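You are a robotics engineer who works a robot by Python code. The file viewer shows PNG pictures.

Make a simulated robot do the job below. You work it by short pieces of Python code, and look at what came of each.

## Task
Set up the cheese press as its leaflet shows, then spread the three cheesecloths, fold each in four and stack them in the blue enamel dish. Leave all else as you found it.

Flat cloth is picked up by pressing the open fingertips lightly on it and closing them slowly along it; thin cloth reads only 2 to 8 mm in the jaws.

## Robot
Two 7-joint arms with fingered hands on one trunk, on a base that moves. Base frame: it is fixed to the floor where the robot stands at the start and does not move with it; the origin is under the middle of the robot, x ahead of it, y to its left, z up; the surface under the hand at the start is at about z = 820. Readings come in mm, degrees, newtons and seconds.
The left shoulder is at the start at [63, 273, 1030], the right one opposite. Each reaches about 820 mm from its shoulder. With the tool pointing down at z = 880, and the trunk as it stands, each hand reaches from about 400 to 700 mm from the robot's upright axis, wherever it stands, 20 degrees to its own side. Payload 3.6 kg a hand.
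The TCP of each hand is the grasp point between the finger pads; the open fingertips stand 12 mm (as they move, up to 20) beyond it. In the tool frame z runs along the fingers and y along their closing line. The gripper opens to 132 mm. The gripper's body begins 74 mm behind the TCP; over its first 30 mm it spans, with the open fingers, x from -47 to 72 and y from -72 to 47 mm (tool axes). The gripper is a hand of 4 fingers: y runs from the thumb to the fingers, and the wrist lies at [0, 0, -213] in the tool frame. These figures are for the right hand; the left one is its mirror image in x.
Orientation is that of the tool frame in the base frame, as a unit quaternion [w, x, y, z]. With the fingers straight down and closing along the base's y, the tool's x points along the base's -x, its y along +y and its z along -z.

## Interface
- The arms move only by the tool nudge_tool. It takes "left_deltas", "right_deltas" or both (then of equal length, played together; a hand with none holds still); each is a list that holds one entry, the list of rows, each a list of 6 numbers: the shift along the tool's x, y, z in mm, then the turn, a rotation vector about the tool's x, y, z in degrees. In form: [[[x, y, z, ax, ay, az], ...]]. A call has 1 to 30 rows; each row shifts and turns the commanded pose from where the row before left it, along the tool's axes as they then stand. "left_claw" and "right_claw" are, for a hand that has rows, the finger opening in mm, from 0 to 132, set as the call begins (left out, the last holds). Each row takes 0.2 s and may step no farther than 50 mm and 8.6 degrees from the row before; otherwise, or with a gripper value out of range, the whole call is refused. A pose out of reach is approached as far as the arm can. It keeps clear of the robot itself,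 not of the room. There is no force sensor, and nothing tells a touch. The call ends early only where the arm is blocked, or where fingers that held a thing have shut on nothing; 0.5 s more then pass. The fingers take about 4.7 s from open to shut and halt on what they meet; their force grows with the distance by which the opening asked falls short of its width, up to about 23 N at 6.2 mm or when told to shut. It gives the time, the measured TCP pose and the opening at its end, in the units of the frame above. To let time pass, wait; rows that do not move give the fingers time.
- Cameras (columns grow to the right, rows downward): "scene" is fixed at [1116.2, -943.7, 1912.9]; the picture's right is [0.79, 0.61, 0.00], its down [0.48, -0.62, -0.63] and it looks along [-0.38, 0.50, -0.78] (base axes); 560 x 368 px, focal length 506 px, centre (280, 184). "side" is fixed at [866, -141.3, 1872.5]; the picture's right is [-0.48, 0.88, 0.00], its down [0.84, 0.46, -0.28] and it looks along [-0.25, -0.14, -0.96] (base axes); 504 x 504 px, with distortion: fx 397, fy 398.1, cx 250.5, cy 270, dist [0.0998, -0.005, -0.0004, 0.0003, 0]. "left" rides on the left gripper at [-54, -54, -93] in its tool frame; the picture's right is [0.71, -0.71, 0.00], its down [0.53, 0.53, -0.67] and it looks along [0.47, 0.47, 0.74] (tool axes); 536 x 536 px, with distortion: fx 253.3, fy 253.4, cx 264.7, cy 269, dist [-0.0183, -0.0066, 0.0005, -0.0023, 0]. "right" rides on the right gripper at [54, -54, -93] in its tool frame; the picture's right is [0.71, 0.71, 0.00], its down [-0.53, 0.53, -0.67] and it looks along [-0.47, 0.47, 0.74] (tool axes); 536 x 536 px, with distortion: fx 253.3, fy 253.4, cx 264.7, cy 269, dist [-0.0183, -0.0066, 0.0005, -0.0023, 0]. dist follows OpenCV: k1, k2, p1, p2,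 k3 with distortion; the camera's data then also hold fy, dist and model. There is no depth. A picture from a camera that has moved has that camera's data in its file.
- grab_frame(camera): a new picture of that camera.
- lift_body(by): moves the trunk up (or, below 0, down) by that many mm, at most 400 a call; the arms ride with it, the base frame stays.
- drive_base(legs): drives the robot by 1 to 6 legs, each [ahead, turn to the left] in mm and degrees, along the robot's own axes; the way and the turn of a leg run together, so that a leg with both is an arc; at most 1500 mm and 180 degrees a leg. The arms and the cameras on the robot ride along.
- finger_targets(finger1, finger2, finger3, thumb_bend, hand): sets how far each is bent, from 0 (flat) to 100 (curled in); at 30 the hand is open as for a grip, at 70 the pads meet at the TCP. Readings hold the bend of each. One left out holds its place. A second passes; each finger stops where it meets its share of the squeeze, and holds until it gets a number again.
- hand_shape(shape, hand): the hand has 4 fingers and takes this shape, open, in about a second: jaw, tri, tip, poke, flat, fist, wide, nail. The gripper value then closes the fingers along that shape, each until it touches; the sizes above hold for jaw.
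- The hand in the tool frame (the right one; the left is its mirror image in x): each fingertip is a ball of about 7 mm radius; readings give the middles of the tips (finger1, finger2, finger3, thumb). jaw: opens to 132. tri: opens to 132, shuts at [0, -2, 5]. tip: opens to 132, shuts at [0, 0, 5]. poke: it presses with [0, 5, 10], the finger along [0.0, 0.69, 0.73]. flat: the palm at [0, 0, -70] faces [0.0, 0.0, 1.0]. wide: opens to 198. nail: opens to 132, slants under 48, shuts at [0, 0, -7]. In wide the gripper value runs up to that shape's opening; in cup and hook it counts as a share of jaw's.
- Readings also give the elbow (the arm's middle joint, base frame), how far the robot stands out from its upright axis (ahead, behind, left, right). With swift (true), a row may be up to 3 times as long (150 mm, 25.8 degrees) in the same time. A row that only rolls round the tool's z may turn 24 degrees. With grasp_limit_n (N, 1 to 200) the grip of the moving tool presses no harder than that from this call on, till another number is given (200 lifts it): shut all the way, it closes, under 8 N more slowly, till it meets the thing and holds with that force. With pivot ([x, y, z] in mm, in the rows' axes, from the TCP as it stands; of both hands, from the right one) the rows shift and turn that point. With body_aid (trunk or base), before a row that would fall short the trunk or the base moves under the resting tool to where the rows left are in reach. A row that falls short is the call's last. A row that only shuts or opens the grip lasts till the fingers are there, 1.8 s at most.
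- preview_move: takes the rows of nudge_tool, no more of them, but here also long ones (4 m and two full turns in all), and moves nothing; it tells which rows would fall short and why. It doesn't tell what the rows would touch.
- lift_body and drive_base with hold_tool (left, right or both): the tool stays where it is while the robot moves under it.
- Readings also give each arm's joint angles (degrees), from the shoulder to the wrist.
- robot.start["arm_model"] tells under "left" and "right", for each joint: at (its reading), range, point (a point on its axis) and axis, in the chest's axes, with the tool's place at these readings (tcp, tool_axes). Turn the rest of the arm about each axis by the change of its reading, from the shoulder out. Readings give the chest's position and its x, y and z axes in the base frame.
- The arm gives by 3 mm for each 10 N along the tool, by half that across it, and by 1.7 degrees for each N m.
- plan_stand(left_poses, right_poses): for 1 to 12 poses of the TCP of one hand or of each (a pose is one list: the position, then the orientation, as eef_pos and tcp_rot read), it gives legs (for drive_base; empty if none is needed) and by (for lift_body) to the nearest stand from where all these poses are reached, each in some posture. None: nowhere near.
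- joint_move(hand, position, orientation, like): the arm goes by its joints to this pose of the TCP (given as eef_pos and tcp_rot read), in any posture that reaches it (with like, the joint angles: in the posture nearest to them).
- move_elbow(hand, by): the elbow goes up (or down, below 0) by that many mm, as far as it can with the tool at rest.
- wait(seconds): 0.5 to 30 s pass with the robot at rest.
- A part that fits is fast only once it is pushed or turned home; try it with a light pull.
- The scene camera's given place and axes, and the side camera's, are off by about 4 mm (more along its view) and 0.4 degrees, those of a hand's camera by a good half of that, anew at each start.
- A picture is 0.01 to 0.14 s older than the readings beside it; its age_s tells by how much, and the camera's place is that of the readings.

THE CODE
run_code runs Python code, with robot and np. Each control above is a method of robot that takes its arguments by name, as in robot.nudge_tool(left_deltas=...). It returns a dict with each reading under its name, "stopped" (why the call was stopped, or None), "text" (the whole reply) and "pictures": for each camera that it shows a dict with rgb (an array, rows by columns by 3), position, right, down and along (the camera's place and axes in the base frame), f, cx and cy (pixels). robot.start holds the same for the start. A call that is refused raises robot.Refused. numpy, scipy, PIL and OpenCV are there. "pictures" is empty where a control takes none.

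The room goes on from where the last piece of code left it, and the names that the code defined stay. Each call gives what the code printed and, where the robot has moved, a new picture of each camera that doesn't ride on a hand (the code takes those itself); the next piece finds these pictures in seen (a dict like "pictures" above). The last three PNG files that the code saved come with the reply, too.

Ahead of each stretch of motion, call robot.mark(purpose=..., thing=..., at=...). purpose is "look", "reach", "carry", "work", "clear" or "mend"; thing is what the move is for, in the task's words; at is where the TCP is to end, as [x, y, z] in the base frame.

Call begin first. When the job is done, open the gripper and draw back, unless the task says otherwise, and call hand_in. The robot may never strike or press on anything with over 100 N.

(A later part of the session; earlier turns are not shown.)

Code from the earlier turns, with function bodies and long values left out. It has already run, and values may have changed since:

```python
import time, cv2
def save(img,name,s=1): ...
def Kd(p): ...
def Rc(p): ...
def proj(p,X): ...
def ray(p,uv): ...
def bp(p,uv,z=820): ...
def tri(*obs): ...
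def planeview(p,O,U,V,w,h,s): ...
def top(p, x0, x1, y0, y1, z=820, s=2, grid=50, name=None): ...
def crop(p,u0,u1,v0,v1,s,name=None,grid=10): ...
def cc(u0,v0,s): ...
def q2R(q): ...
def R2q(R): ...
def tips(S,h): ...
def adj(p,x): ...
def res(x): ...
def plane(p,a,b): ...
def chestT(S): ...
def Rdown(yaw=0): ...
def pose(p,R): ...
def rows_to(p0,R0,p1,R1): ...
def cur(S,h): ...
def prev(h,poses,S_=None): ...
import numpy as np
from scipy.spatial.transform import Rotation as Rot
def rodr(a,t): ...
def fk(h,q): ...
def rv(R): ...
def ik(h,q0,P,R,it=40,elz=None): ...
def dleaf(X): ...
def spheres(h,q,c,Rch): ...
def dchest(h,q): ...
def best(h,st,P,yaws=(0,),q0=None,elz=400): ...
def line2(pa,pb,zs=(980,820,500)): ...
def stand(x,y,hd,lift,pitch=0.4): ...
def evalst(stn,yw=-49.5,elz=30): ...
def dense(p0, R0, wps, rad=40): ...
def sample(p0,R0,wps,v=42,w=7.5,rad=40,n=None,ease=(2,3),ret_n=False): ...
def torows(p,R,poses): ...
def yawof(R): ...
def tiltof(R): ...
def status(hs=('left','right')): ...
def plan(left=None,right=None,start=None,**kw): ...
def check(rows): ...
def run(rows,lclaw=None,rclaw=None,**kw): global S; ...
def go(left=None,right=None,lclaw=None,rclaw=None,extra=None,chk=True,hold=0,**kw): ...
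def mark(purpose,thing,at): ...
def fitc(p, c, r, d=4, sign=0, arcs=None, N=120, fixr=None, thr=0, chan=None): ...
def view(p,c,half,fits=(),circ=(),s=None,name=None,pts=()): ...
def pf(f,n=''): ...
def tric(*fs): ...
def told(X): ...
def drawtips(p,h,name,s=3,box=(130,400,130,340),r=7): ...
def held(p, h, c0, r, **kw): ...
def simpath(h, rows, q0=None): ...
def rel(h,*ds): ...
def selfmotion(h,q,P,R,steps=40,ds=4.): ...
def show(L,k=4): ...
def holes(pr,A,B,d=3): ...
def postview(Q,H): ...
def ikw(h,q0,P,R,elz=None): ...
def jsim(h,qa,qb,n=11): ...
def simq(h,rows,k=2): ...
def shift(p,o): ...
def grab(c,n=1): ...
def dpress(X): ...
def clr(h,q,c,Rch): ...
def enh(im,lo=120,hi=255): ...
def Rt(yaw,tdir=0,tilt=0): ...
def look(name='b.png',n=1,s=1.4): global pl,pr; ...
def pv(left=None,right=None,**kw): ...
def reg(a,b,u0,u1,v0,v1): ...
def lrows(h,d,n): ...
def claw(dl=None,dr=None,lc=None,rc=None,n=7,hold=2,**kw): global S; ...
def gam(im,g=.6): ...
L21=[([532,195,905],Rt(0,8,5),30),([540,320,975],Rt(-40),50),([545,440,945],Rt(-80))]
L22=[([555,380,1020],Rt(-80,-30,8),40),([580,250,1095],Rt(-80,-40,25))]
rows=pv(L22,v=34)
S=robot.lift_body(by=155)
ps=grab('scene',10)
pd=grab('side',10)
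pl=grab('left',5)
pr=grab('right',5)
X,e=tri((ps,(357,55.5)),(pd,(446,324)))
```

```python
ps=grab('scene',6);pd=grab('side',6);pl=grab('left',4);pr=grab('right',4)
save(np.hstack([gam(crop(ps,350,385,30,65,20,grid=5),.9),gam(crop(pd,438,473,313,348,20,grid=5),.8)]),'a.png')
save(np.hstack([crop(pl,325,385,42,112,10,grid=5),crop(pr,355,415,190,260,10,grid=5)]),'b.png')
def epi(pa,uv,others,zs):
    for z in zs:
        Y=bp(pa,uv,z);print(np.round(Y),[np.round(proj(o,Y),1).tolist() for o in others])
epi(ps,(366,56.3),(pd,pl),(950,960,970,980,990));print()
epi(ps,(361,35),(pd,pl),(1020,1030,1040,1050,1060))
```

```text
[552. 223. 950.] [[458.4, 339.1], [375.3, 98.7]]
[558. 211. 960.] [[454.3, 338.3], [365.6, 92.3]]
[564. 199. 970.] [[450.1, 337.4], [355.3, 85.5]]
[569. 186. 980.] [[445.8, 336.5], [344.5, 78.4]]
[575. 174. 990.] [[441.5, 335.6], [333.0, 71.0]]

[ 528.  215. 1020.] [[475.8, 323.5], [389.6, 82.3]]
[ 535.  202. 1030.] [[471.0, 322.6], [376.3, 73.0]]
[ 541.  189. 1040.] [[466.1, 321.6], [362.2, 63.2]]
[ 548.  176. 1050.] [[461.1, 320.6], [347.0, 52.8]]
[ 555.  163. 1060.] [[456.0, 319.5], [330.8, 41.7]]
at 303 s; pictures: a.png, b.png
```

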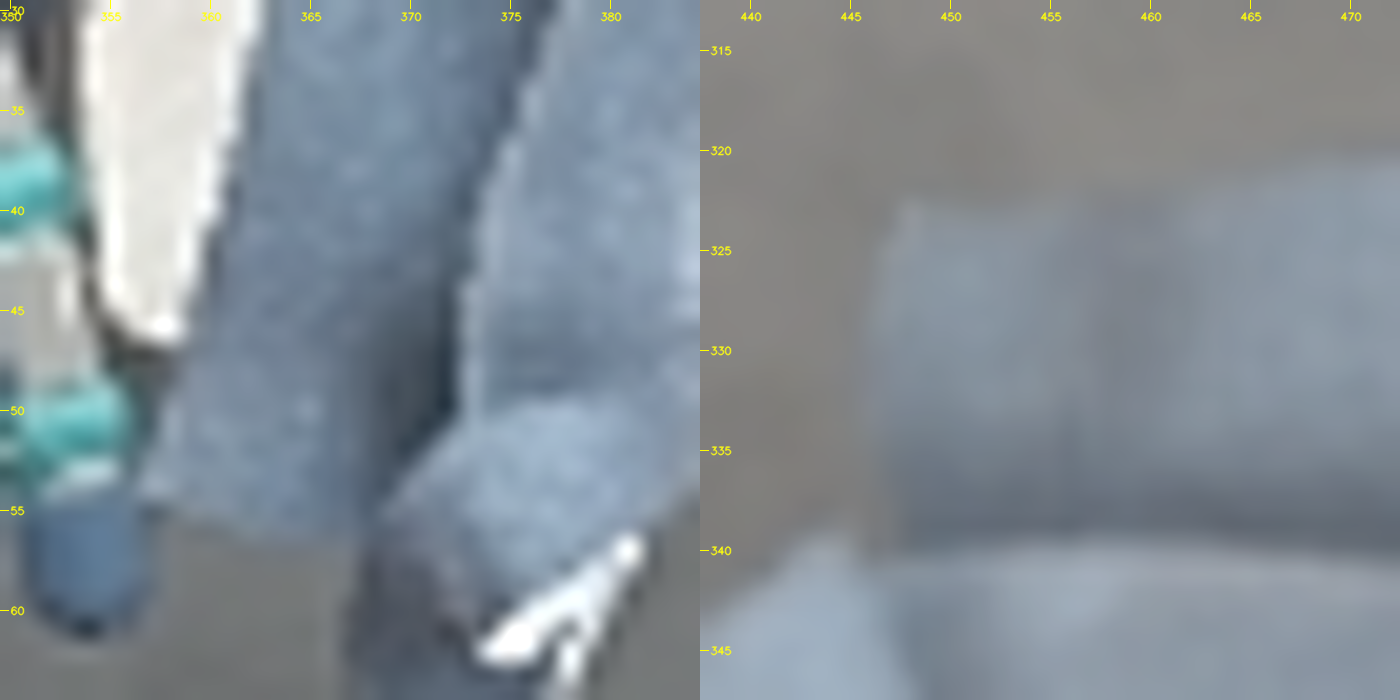

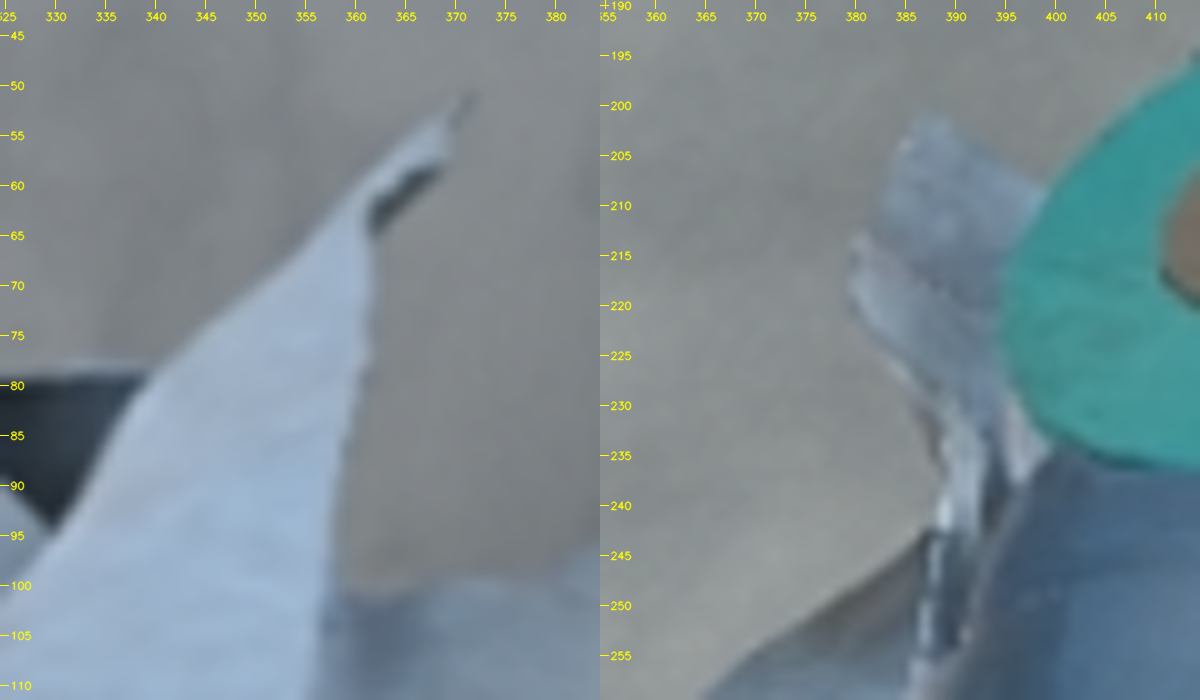

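```python
D,e=tri((ps,(356.5,54.3)),(pd,(448,322.3)),(pl,(371.8,50.6)));print(D,e)
def Rz(a): return Rot.from_rotvec([0,0,np.radians(a)]).as_matrix()
def dirv(a,el=0): return np.array([np.cos(np.radians(a))*np.cos(np.radians(el)),np.sin(np.radians(a))*np.cos(np.radians(el)),np.sin(np.radians(el))])
p0,R0=cur(S,'left');P1=np.array([630,290,1280.]);D1=P1+Rz(45)@(D-p0);print(D1)
G=D1+12*dirv(60)+[0,0,12]
L23=[(P1,Rz(45)@R0)]
R23=[(G-75*dirv(60),Rt(-120,60,88))]
rows=pv(L23,R23,w=8.3);simq('right',rows['right'],3);simq('left',rows['left'],6)
```

```text
[537.57747307 180.40915111 976.80193183] [array([-0.8, -0.3]), array([-0.3,  0.3]), array([-1. ,  2.3])]
[ 648.2209552   209.66321152 1009.00193183]
17 every row is in reach
[ 547   28 1107] [ 90  50 -67  85 100 -97 -16] [ 334 -168 1272] 117 0
[ 561   53 1091] [ 83  49 -62  79 109 -90  -9] [ 333 -176 1240] 86 0
[ 575   79 1073] [ 74  49 -56  77 117 -78  -1] [ 324 -188 1196] 48 0
[ 589  105 1055] [ 63  48 -51  79 123 -62   6] [ 306 -199 1144] 17 0
[ 604  132 1037] [ 51  44 -46  84 128 -43  11] [ 282 -196 1085] -11 0
[ 615  153 1023] [ 42  38 -43  86 131 -28  13] [ 261 -176 1033] -3 0
[ 617  155 1021] [ 41  37 -42  87 131 -26  13] [ 258 -172 1026] 0 0
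[ 583  251 1249] [106  38 -61  84 -88  90 -91] [ 442  569 1340] 365 0
[ 602  267 1261] [109  37 -64  79 -90  94 -77] [ 436  559 1355] 382 0
[ 621  283 1274] [113  35 -67  72 -92  98 -65] [ 430  540 1368] 402 0
[ 630  290 1280] [114  33 -69  67 -93 101 -60] [ 427  529 1373] 411 0
at 303 s; pictures: scene, side
```

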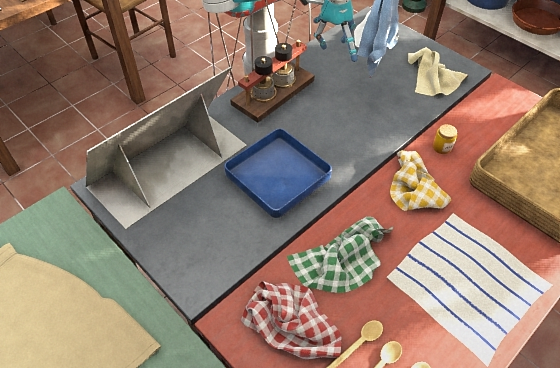

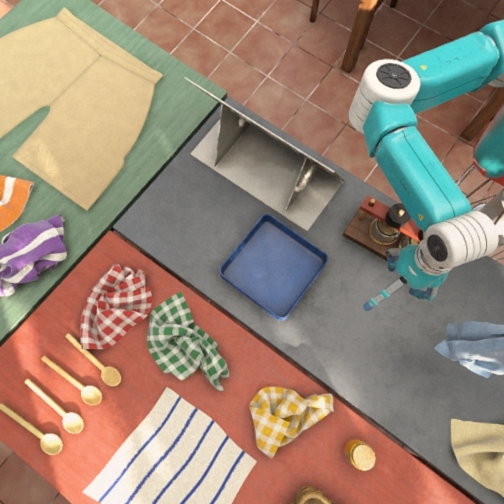

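```python
def simfrom(h,q,wps,start=None,k=4,quiet=False,**kw):
    rows=plan(**{h:wps},start={h:start} if start else None,**kw)[h]
    c,Rch=chestT(S);p,R=start or cur(S,h);q=np.array(q,float);mn=1e9;me=0
    for i,x in enumerate(rows):
        p=p+R@np.array(x[:3]);R=R@Rot.from_rotvec(np.radians(x[3:])).as_matrix()
        q,e=ik(h,q,Rch.T@(p-c),Rch.T@R);cl=clr(h,q,c,Rch);mn=min(mn,cl);me=max(me,e)
        if not quiet and (i%k==0 or i==len(rows)-1): print(np.round(p).astype(int),np.round(q).astype(int),np.round(c+Rch@fk(h,q)[2][3]).astype(int),round(cl),round(e))
    return q,round(mn),round(me)
Ls=selfmotion('right',np.array(S['right_joint angles']),*cur(S,'right'));show(Ls,4)
qh=[x for x in Ls if x[1][2]>1375][-1][0];print(qh)
for Gp,a,th in (([617,155,1021],60,88),([617,200,1080],60,85),([600,200,1090],45,80),([600,220,1100],35,80)):
    print(Gp,a,th);q,mn,me=simfrom('right',qh,[(Gp,Rt(a-180,a,th))],w=8.3,k=30);print(mn,me)
```

```text
[ 136   37 -144   85  155  -59  -46] [ 295  -49 1448] 217
[ 132   42 -136   85  146  -62  -39] [ 298  -76 1435] 217
[ 127   46 -126   86  137  -66  -34] [ 302 -100 1419] 217
[ 121   49 -117   86  129  -71  -29] [ 307 -121 1398] 217
[ 115   51 -106   86  121  -76  -25] [ 313 -139 1375] 217
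[108  52 -95  86 114 -82 -22] [ 318 -153 1349] 197
[101  52 -84  86 108 -88 -19] [ 324 -162 1321] 167
[ 94  51 -73  86 102 -95 -18] [ 331 -167 1291] 137
[  88   49  -62   86   95 -102  -17] [ 337 -167 1261] 106
[  82   45  -52   86   89 -109  -16] [ 344 -161 1230] 75
[  79   43  -47   85   85 -112  -17] [ 347 -156 1214] 61
[ 116.52747739   50.71103372 -108.68065154   85.99238041  122.97408284
  -75.07299276  -25.75678043]
[617, 155, 1021] 60 88
[ 547   28 1107] [ 115   51 -108   85  125  -75  -25] [ 313 -137 1376] 218 0
[ 617  155 1021] [ 49  43 -57  87 162 -20 -10] [ 274 -192 1068] -8 0
-11 0
[617, 200, 1080] 60 85
[ 547   30 1109] [ 116   51 -108   85  125  -75  -25] [ 313 -136 1377] 220 0
[ 617  200 1080] [ 62  46 -66  94 162  -9   2] [ 309 -189 1130] 7 0
7 0
[600, 200, 1090] 45 80
[ 547   29 1109] [ 116   51 -108   85  125  -74  -25] [ 312 -137 1378] 219 0
[ 600  200 1090] [ 78  52 -86 111 162  23  17] [ 321 -193 1209] 60 0
60 0
[600, 220, 1100] 35 80
[ 547   30 1109] [ 116   51 -108   86  124  -74  -24] [ 311 -137 1378] 220 0
[ 600  220 1100] [ 101   43 -110  114  162   47   40] [ 351 -126 1301] 108 0
108 0
at 303 s; pictures: none, as the robot has not moved
```

```python
sh=np.array([80,30,55.]);D1=D+sh;G=D1+12*dirv(15)+[0,0,12];print(G)
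q0=np.array(S['right_joint angles'])
for qq in (q0,qh):
  for th in (75,88):
    Rg=Rt(15,15,th);print(th)
    q,mn,me=simfrom('right',qq,[(G-60*Rg[:,2],Rg)],w=8.3,k=30);print(mn,me)
    q,mn,me=simfrom('right',q,[(G,Rg)],start=(G-60*Rg[:,2],Rg),k=30);print(mn,me)
    q,mn,me=simfrom('right',q,[([720,60,1120],Rt(90,0,28))],start=(G,Rg),k=6);print(mn,me)
```

```text
[ 629.16858298  213.51497965 1043.80193183]
75
[ 546   31 1108] [ 91  50 -68  89  97 -96 -16] [ 333 -169 1276] 121 0
[ 573  199 1059] [ 78  38 -87 121  -1 -74   9] [ 355 -135 1182] 37 0
37 0
[ 584  201 1056] [ 78  38 -87 118  -1 -73   9] [ 357 -131 1181] 37 0
[ 629  214 1044] [ 79  33 -87 107  -1 -65   9] [ 365 -111 1175] 43 0
37 0
[ 632  209 1046] [ 80  35 -88 107   1 -63   7] [ 365 -116 1186] 48 0
[ 673  140 1080] [ 111   42 -114   95   53  -26  -42] [ 342 -106 1350] 203 0
[ 714   70 1115] [ 115   35 -115   64  115  -48 -138] [ 353  -64 1358] 224 0
[ 720   60 1120] [ 114   33 -114   58  116  -53 -145] [ 358  -55 1352] 223 0
48 0
88
[ 546   31 1107] [ 91  50 -68  89  97 -96 -16] [ 332 -170 1276] 121 0
[ 571  198 1046] [ 74  36 -94 118 -23 -78  17] [ 352 -130 1149] 14 0
14 0
[ 582  201 1045] [ 74  35 -93 115 -23 -76  18] [ 354 -126 1150] 15 0
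[ 629  214 1044] [ 76  31 -92 104 -21 -69  20] [ 363 -106 1153] 28 0
15 0
[ 632  209 1046] [ 77  33 -92 105 -19 -66  18] [ 363 -112 1163] 34 0
[ 670  145 1078] [ 108   44 -114  100   22  -28  -14] [ 343 -120 1334] 181 0
[ 709   79 1111] [ 116   37 -118   70  115  -40 -131] [ 346  -73 1366] 230 0
[ 720   60 1120] [ 115   32 -116   58  118  -53 -146] [ 357  -52 1354] 226 0
34 0
75
[ 546   31 1108] [ 117   51 -109   89  121  -72  -24] [ 309 -136 1384] 217 0
[ 573  199 1059] [ 109   31 -119  121    4  -74   44] [ 369  -56 1322] 76 0
76 0
[ 584  201 1056] [ 108   30 -119  118    4  -72   44] [ 370  -53 1319] 74 0
[ 629  214 1044] [ 106   27 -118  106    4  -64   44] [ 378  -39 1302] 73 0
71 0
[ 632  209 1046] [ 108   28 -119  106    4  -61   42] [ 375  -43 1310] 82 0
[ 673  140 1080] [ 128   29 -141   94   14  -12   19] [ 331  -21 1410] 216 0
[ 714   70 1115] [ 114   35 -115   64  115  -48 -137] [ 353  -65 1357] 223 0
[ 720   60 1120] [ 114   33 -114   58  116  -54 -145] [ 358  -55 1351] 222 0
82 0
88
[ 546   31 1107] [ 117   51 -109   89  121  -72  -24] [ 308 -136 1384] 217 0
[ 571  198 1046] [ 104   24 -125  117  -10  -88   51] [ 383  -34 1282] 15 0
15 0
[ 582  201 1045] [ 104   24 -125  114  -10  -86   52] [ 383  -32 1281] 15 0
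[ 629  214 1044] [ 103   22 -124  103   -9  -77   52] [ 385  -22 1274] 28 0
15 0
[ 632  209 1046] [ 104   23 -124  104   -9  -74   51] [ 383  -26 1284] 37 0
[ 670  145 1078] [ 125   31 -140   99   -7  -25   37] [ 337  -37 1397] 181 0
[ 709   79 1111] [ 125   30 -138   70  -38   31   36] [ 339  -29 1396] 275 0
[ 720   60 1120] [ 122   27 -136   58  -39   45   25] [ 350  -17 1379] 265 0
37 0
at 303 s; pictures: none, as the robot has not moved
```

```python
mark('mend','blue cheesecloth',G)
S=robot.move_elbow(hand='right',by=100);status(['right'])
Rg=Rt(0,15,75)
L23=[(cur(S,'left')[0]+sh,None)]
R23=[([545,120,1090],Rt(-10,15,40),40),(G-60*Rg[:,2],Rg)]
rows=pv(L23,R23,w=8.3);simq('right',rows['right'],3)
q,mn,me=simfrom('right',S['right_joint angles'],R23,w=8.3,quiet=True)
if mn>45:
    go(L23,R23,w=8.3,rclaw=40,hold=5)
    look()
    ps=grab('scene',6);pd=grab('side',4)
    save(np.hstack([gam(crop(ps,350,450,0,100,7,grid=10),.8),cv2.resize(gam(crop(pd,404,504,320,420,7,grid=10),.8),(700,700))]),'a.png')
```

```text
right [ 545.9   25.2 1109.9] yaw -24.8 tilt [ 0.2 -0.2] open 45.6 q [ 115   51 -106   86  121  -77  -24] elb [ 312 -139 1376] leafclr 218
t 304.2 base [71.0, 286.3, -7.8] chest [74.7, 282.7, 1203.4] stopped None
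12 every row is in reach
[ 546   32 1108] [ 115   52 -106   89  119  -73  -23] [ 310 -142 1377] 217 0
[ 545   82 1098] [ 119   55 -109  109   96  -52   -5] [ 294 -149 1394] 170 0
[ 551  134 1084] [ 116   50 -111  123   48  -48   32] [ 312 -134 1381] 115 0
[ 568  184 1065] [ 104   39 -110  123   11  -69   48] [ 360 -100 1312] 82 0
[ 573  199 1059] [ 101   35 -111  121    2  -74   50] [ 370  -85 1289] 76 0
left [ 660.1  281.3 1304.1] yaw -82.7 tilt [ 19.7 -16.8] open 0.0 q [ 111   34  -60   56  -86   93 -114] elb [ 433  540 1362] leafclr 420
right [ 572.2  198.7 1059.5] yaw -30.8 tilt [74.4 43.8] open 40.6 q [ 100   35 -109  121    3  -74   48] elb [ 369  -90 1286] leafclr 79
t 307.9 base [71.0, 286.3, -7.8] chest [74.6, 282.8, 1202.1] stopped None
at 308 s; pictures: scene, side, b.png, a.png
```

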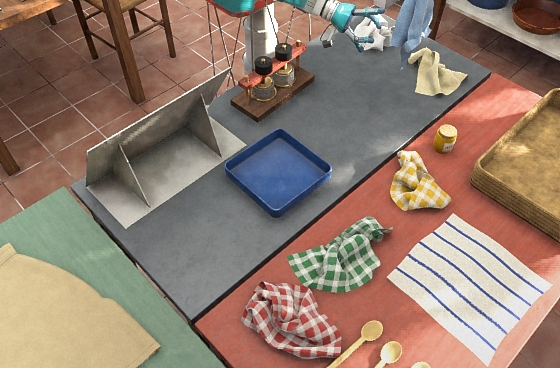

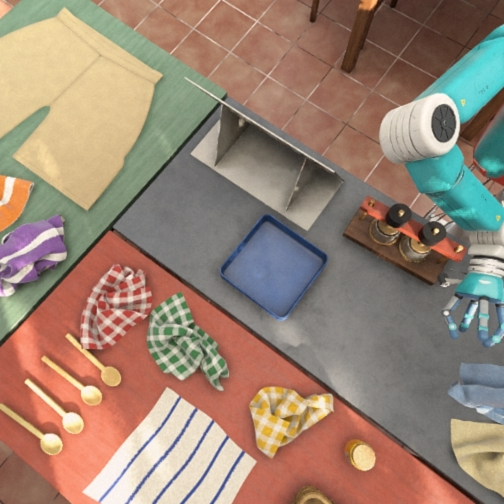

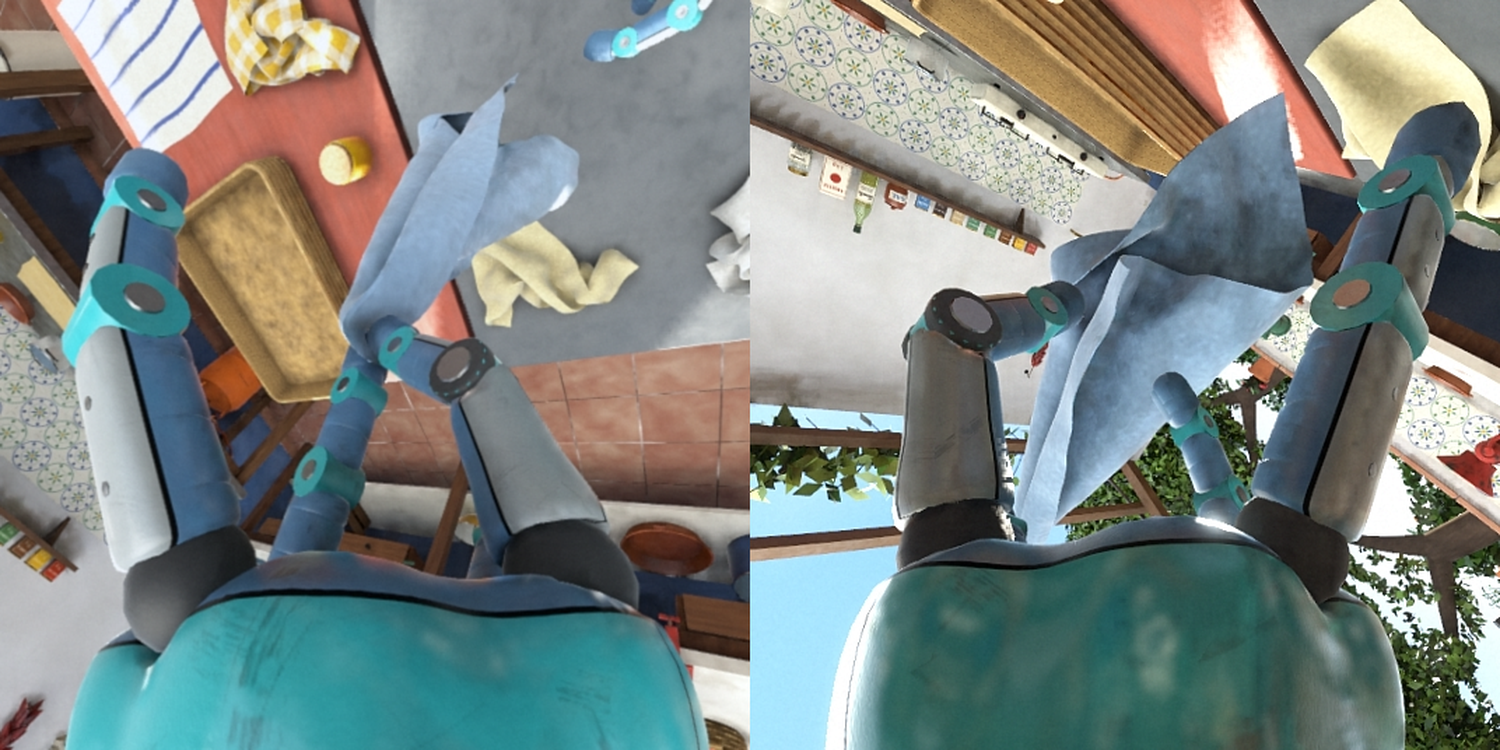

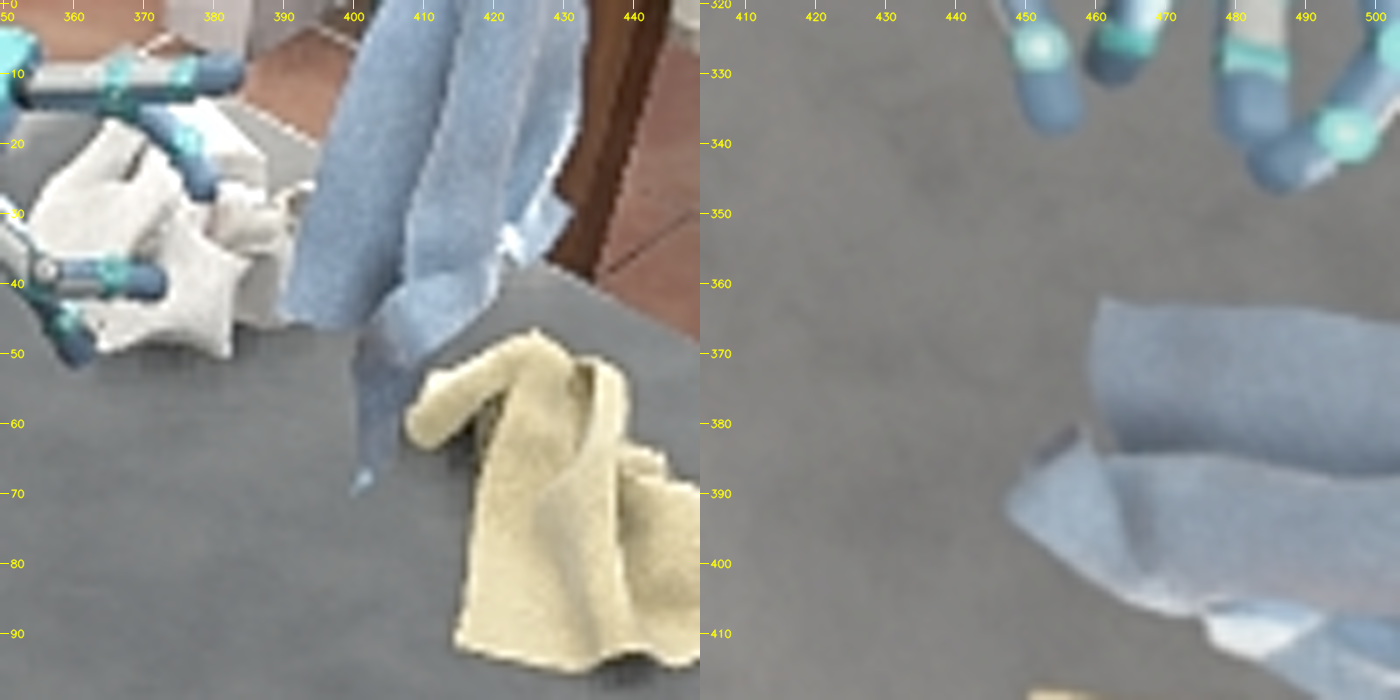

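```python
pr=grab('right',3)
save(crop(pr,200,340,150,330,5,grid=10),'a.png')
D,e=tri((ps,(389.0,45.0)),(pd,(460.8,361.8)),(pr,(266,182.6)));print(D,np.round(e,1))
D2,e=tri((pd,(460.8,361.8)),(pr,(266,182.6)));print(D2,np.round(e,1))
p,R=cur(S,'right');print(R.T@(D-p),R.T@(D2-p))
for a,b in (((398,46.5),(459.5,376)),):
    X,e=tri((ps,a),(pd,b));print(X,np.round(e,1),R.T@(X-p),proj(pr,X))
X,e=tri((ps,(394.5,24)),(pd,(481,363.3)));print(X,np.round(e,1),R.T@(X-p),proj(pr,X))
```

```text
[ 623.3249277   207.70321121 1033.92506003] [[-0.3 -0.5]
 [-1.3  0.6]
 [ 1.7  1. ]]
[ 622.15901074  207.49905036 1034.59474484] [[-1.   0. ]
 [ 1.6  2.4]]
[ 9.7196338  -7.24270062 56.58591349] [ 9.41754135 -7.05489297 55.27328628]
[ 648.44357132  216.69699898 1033.28769544] [[-0.1 -0. ]
 [-0.   0.1]] [ 4.20965163 -3.48455885 82.42691146] [265.46769092 177.48661517]
[ 624.71573255  215.17652514 1097.5840425 ] [[ 0.   0. ]
 [-0.   0.1]] [-48.72352981  15.46398121  43.20480607] [232.89844813 266.70447437]
at 308 s; pictures: a.png
```

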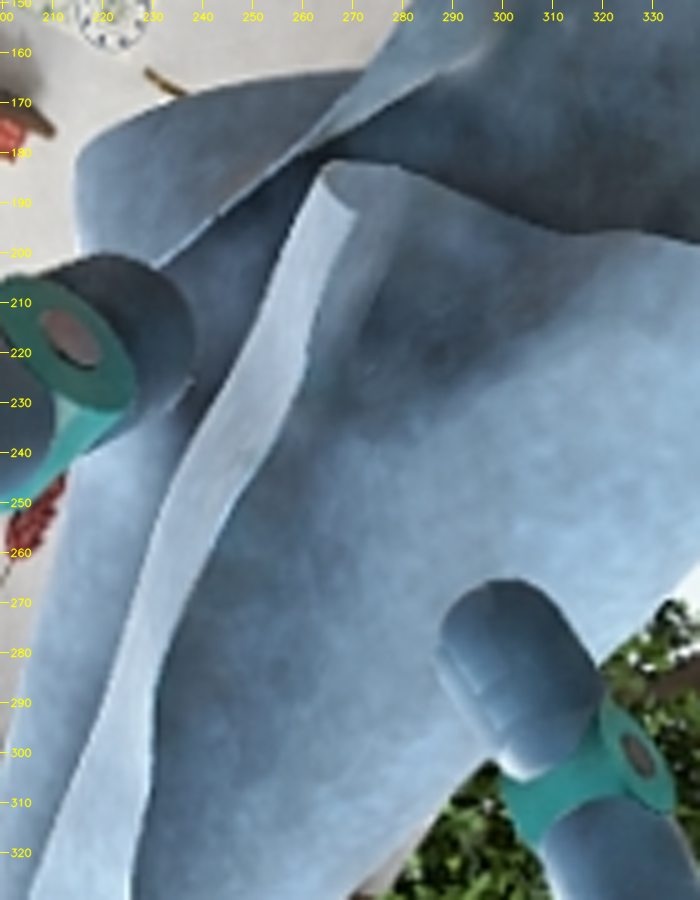

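```python
D,e=tri((ps,(389.0,45.0)),(pd,(460.8,361.8)),(pr,(270.5,192.3)));d=R.T@(D-p);print(D,d,np.round(e,1).tolist())
G=p+R@(d+np.array([-16,1,14-5]));print(G)
mark('mend','blue cheesecloth',G)
go(right=[(G,None)],v=16)
pr=grab('right',2);im1=pr['rgb'].copy()
claw(dr=[0,0,0],rc=0,n=1,hold=0,grasp_limit_n=14)
pr=grab('right',2);save(np.hstack([im1,pr['rgb']]),'b.png',1.4)
```

```text
[ 622.25588776  209.49531256 1034.91849982] [ 9.45381286 -5.09418234 55.77683706] [[-0.2, -1.3], [0.0, 0.6], [-0.7, -5.5]]
[ 635.4135001   209.73637571 1047.75668996]
right [ 635.5  209.5 1047.7] yaw -30.5 tilt [74.3 43.8] open 40.6 q [  99   31 -109  106    3  -63   48] elb [ 377  -72 1273] leafclr 80
t 309.7 base [71.0, 286.3, -7.8] chest [74.7, 282.9, 1202.1] stopped None
right [ 636.1  209.6 1048.1] yaw -30.3 tilt [74.3 43.9] open 0.0 q [  99   31 -109  106    3  -63   48] elb [ 377  -72 1273] leafclr 82
t 312.6 base [71.0, 286.3, -7.8] chest [74.7, 282.9, 1202.1] stopped None
at 313 s; pictures: scene, side, b.png
```

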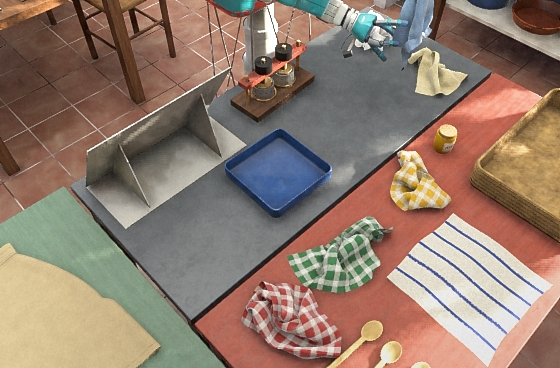

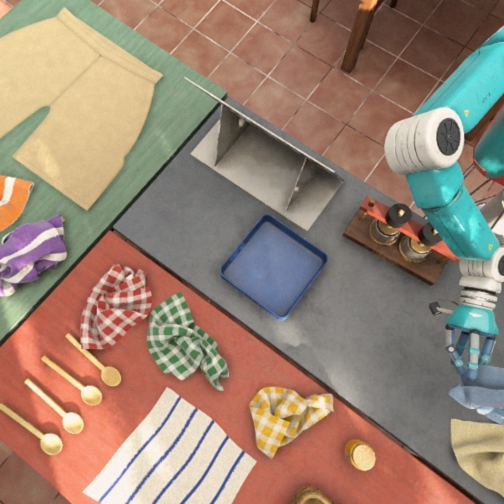

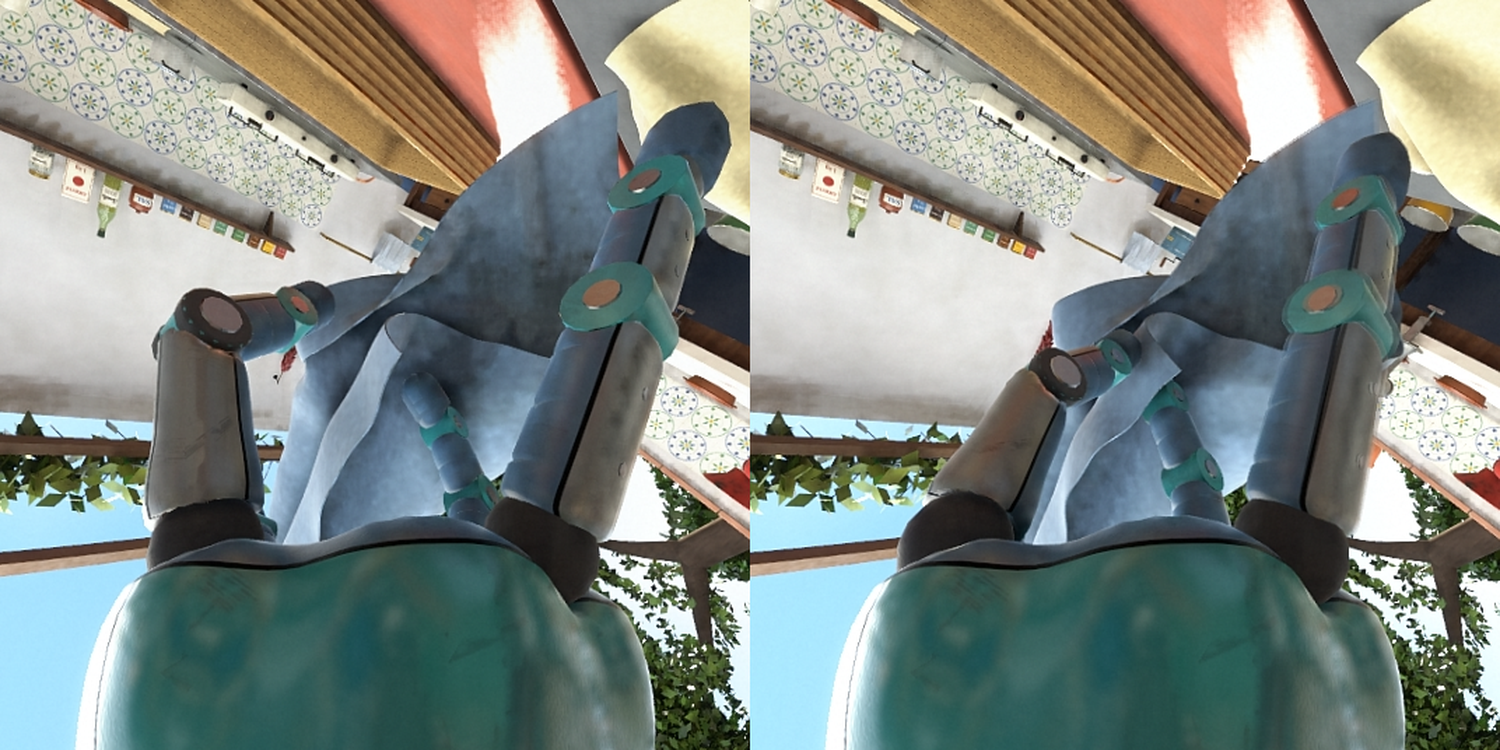

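```python
L24=[([685,295,1240],Rt(-86,-15,26),40),([715,290,1150],Rt(-90,0,26))]
R24=[([670,130,1105],Rt(20,12,42),40),([715,37,1150],Rt(82,0,26))]
rows=pv(L24,R24,w=8.3);simq('right',rows['right'],2);simq('left',rows['left'],6)
def seps(rows):
    P={}
    for h in rows:
        p,R=cur(S,h);L=[]
        for x in rows[h]:
            p=p+R@np.array(x[:3]);R=R@Rot.from_rotvec(np.radians(x[3:])).as_matrix();L.append(p+5*R[:,2])
        P[h]=np.array(L)
    return np.round(np.linalg.norm(P['left']-P['right'],axis=1))
print(seps(rows))
```

```text
15 every row is in reach
[ 639  203 1053] [ 101   33 -110  106    6  -59   45] [ 373  -76 1286] 96 0
[ 651  174 1074] [ 113   37 -116  103   27  -41   31] [ 353  -77 1350] 166 0
[ 666  140 1097] [ 132   28 -139   93   69  -14    2] [ 320   -8 1426] 227 0
[ 678  114 1113] [ 127   34 -131   85  110  -24  -61] [ 326  -45 1412] 272 0
[ 689   91 1124] [ 121   38 -121   77  115  -37  -89] [ 333  -71 1391] 254 0
[ 700   68 1135] [ 118   38 -116   69  117  -47 -114] [ 340  -76 1375] 237 0
[ 710   47 1145] [ 115   37 -113   60  118  -56 -134] [ 348  -70 1364] 228 0
[ 715   37 1150] [ 115   35 -112   55  118  -59 -143] [ 352  -66 1360] 226 0
[ 662  282 1300] [ 110   34  -61   56  -87   93 -114] [ 434  540 1360] 419 0
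[ 688  293 1231] [ 106   34  -68   63  -96   89 -117] [ 444  545 1334] 378 0
[ 712  291 1160] [ 102   29  -73   60 -101   85 -120] [ 453  525 1302] 330 0
[ 715  290 1150] [ 101   29  -74   59 -102   84 -121] [ 454  522 1298] 325 0
[257. 245. 232. 223. 217. 215. 214. 215. 218. 222. 228. 236. 244. 250.
 253.]
at 313 s; pictures: scene, side
```

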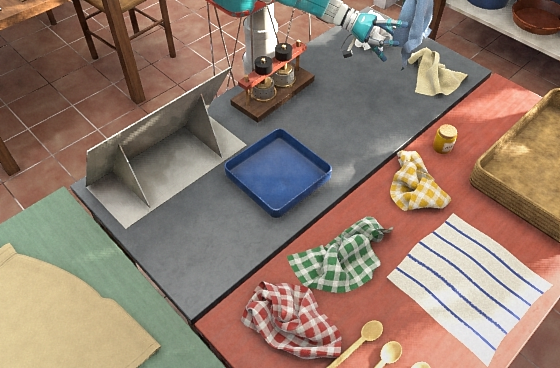

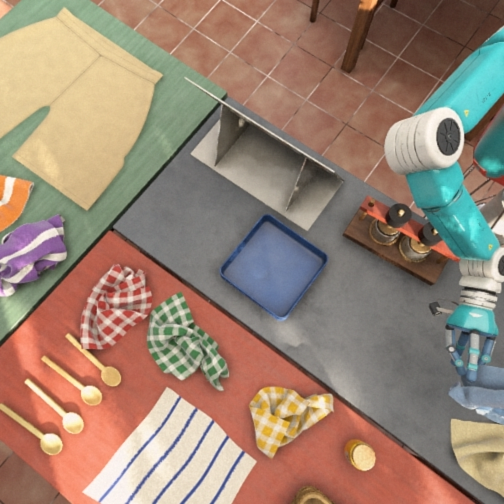

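```python
R24=[([670,130,1105],Rt(5,-18,42),40),([715,37,1150],Rt(82,0,26))]
rows=pv(L24,R24,w=8.3);simq('right',rows['right'],2);print(seps(rows))
mark('work','blue cheesecloth',R24[-1][0])
go(L24,R24,w=8.3,hold=3)
look()
ps=grab('scene',6);pd=grab('side',4)
save(np.hstack([gam(crop(ps,350,480,0,130,5.5,grid=10),.8),cv2.resize(gam(crop(pd,314,504,300,490,4,grid=10),.8),(715,715))]),'a.png')
```

```text
17 every row is in reach
[ 638  204 1052] [ 101   32 -110  106    8  -61   45] [ 375  -71 1284] 94 0
[ 649  179 1070] [ 112   32 -113  103   33  -53   31] [ 362  -56 1341] 157 0
[ 661  151 1090] [ 122   29 -119   93   65  -47    6] [ 346  -23 1385] 203 0
[ 673  124 1107] [ 123   27 -120   82   87  -51  -24] [ 344  -12 1391] 247 0
[ 682  104 1117] [ 122   32 -119   81   91  -48  -49] [ 342  -39 1389] 265 0
[ 692   84 1127] [ 119   36 -115   76   98  -49  -77] [ 342  -62 1381] 248 0
[ 702   64 1137] [ 116   38 -110   70  104  -53 -105] [ 345  -76 1368] 230 0
[ 711   45 1146] [ 113   37 -106   61  109  -59 -130] [ 351  -78 1354] 216 0
[ 715   37 1150] [ 112   36 -104   56  111  -63 -141] [ 354  -74 1348] 211 0
[258. 247. 236. 227. 220. 217. 216. 215. 215. 217. 221. 225. 231. 238.
 245. 250. 253.]
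left [ 715.   290.4 1149.4] yaw -90.0 tilt [25.8  0. ] open 0.0 q [ 102   29  -74   59 -101   84 -120] elb [ 453  523 1300] leafclr 325
right [ 714.    36.7 1149.7] yaw 82.5 tilt [26.1 -0.2] open 0.0 q [ 110   37 -101   57  108  -64 -139] elb [ 354  -80 1346] leafclr 207
t 317.2 base [71.0, 286.3, -7.8] chest [74.8, 282.8, 1202.5] stopped None
at 318 s; pictures: scene, side, b.png, a.png
```

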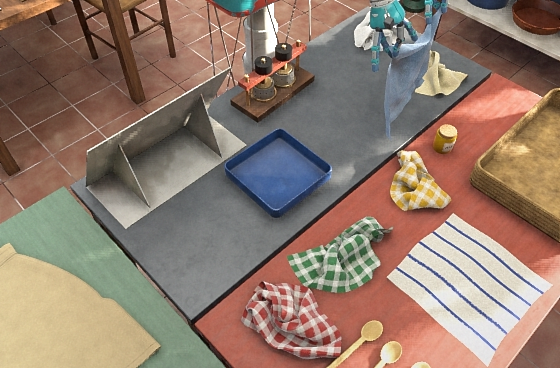

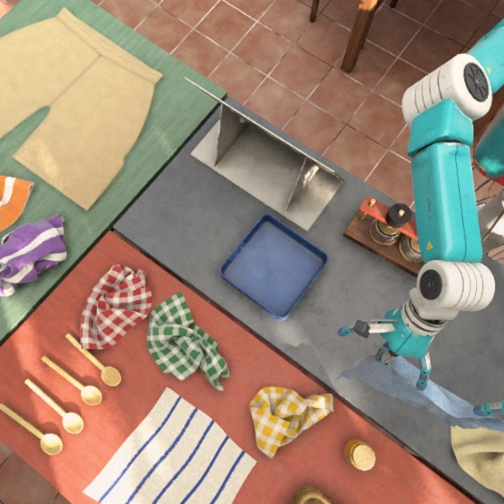

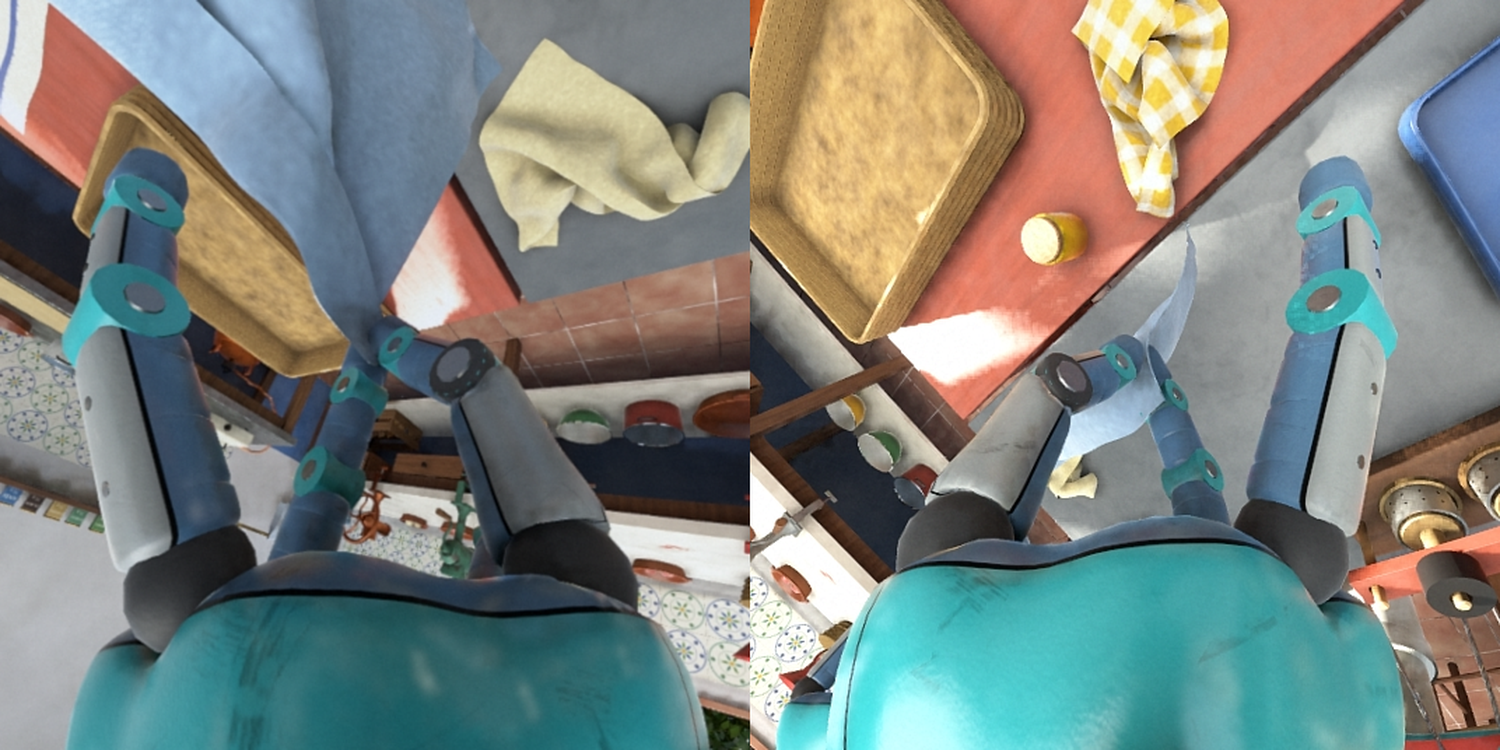

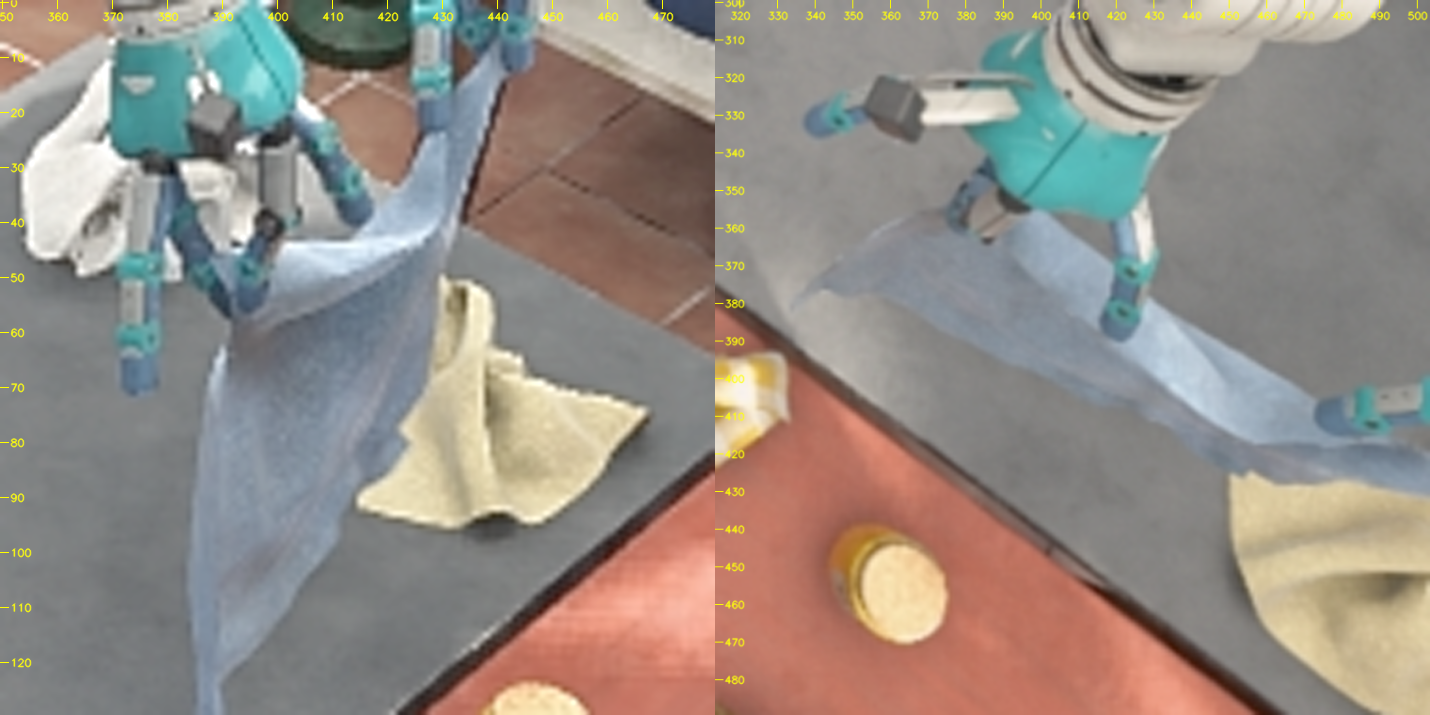

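```python
print(tri((ps,(387.5,138)),(pd,(334.5,381))))
L25=[([712,290,1090],Rt(-90,0,22),40),([490,290,862],Rt(-90,0,5),25),([456,290,840],Rt(-90,0,3))]
R25=[([712,30,1090],Rt(84,0,22),40),([490,29,862],Rt(88,0,3),25),([456,29,839],Rt(88,0,0))]
rows=pv(L25,R25,v=22);simq('right',rows['right'],3);simq('left',rows['left'],8)
```

```text
(array([757.47979588,  31.97106826, 878.58475865]), [array([1.3, 0.4]), array([ 0.2, -1.6])])
22 every row is in reach
[ 714   36 1142] [ 110   37 -101   56  108  -64 -140] [ 357  -79 1340] 202 0
[ 703   31 1086] [ 106   37 -103   60  107  -61 -140] [ 361  -89 1319] 178 0
[ 662   30 1038] [ 104   41 -105   72  105  -59 -135] [ 354 -111 1314] 167 0
[618  30 993] [ 102   44 -108   82  103  -56 -129] [ 349 -128 1308] 157 0
[574  29 948] [ 100   45 -111   90   99  -53 -124] [ 346 -139 1297] 144 0
[530  29 903] [  97   46 -114   96   96  -50 -119] [ 346 -145 1282] 96 0
[485  29 859] [  94   45 -117  101   92  -47 -114] [ 348 -148 1262] 55 0
[456  29 839] [  92   44 -119  104   89  -46 -111] [ 349 -150 1253] 31 0
[ 715  290 1141] [ 101   28  -74   59 -101   84 -120] [ 455  522 1294] 320 0
[ 632  290 1008] [  89   31  -77   80 -102   82 -105] [ 464  557 1232] 195 0
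[515 290 888] [  77   30  -83   96 -107   78  -89] [ 459  570 1164] 73 0
[456 290 840] [  72   28  -86  101 -111   77  -82] [ 451  569 1130] 43 0
at 318 s; pictures: scene, side
```

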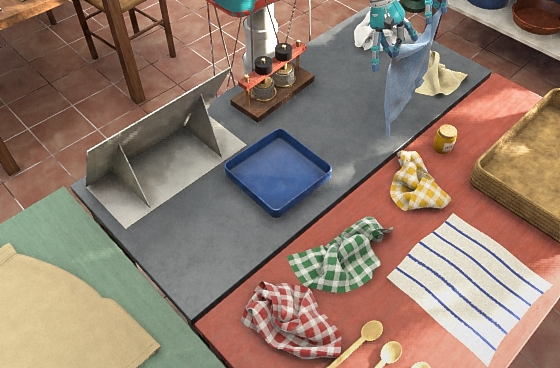

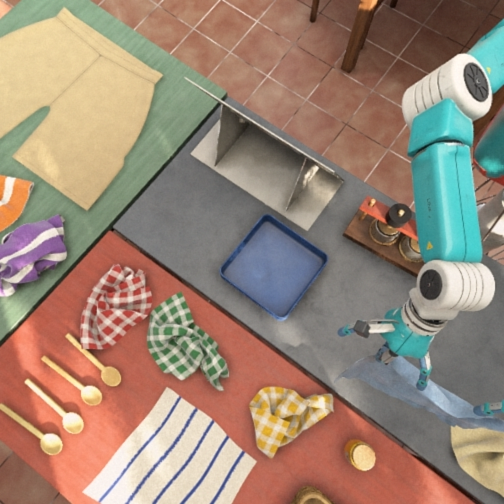

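```python
mark('work','blue cheesecloth',R25[-1][0])
go(L25,R25,v=22)
look()
ps=grab('scene',4);pd=grab('side',4)
save(np.hstack([top(ps,380,800,-60,360,s=1.8),top(pd,380,800,-60,360,s=1.8)]),'a.png')
```

```text
left [456.7 290.5 840. ] yaw -89.6 tilt [3.4 0.2] open 0.0 q [  72   28  -86  101 -111   77  -82] elb [ 451  570 1130] leafclr 42
right [455.4  28.4 838.9] yaw 88.1 tilt [0.  0.2] open 0.0 q [  93   45 -119  104   90  -45 -111] elb [ 348 -149 1256] leafclr 30
t 323.0 base [71.0, 286.3, -7.8] chest [74.6, 282.9, 1201.9] stopped None
at 323 s; pictures: scene, side, b.png, a.png
```

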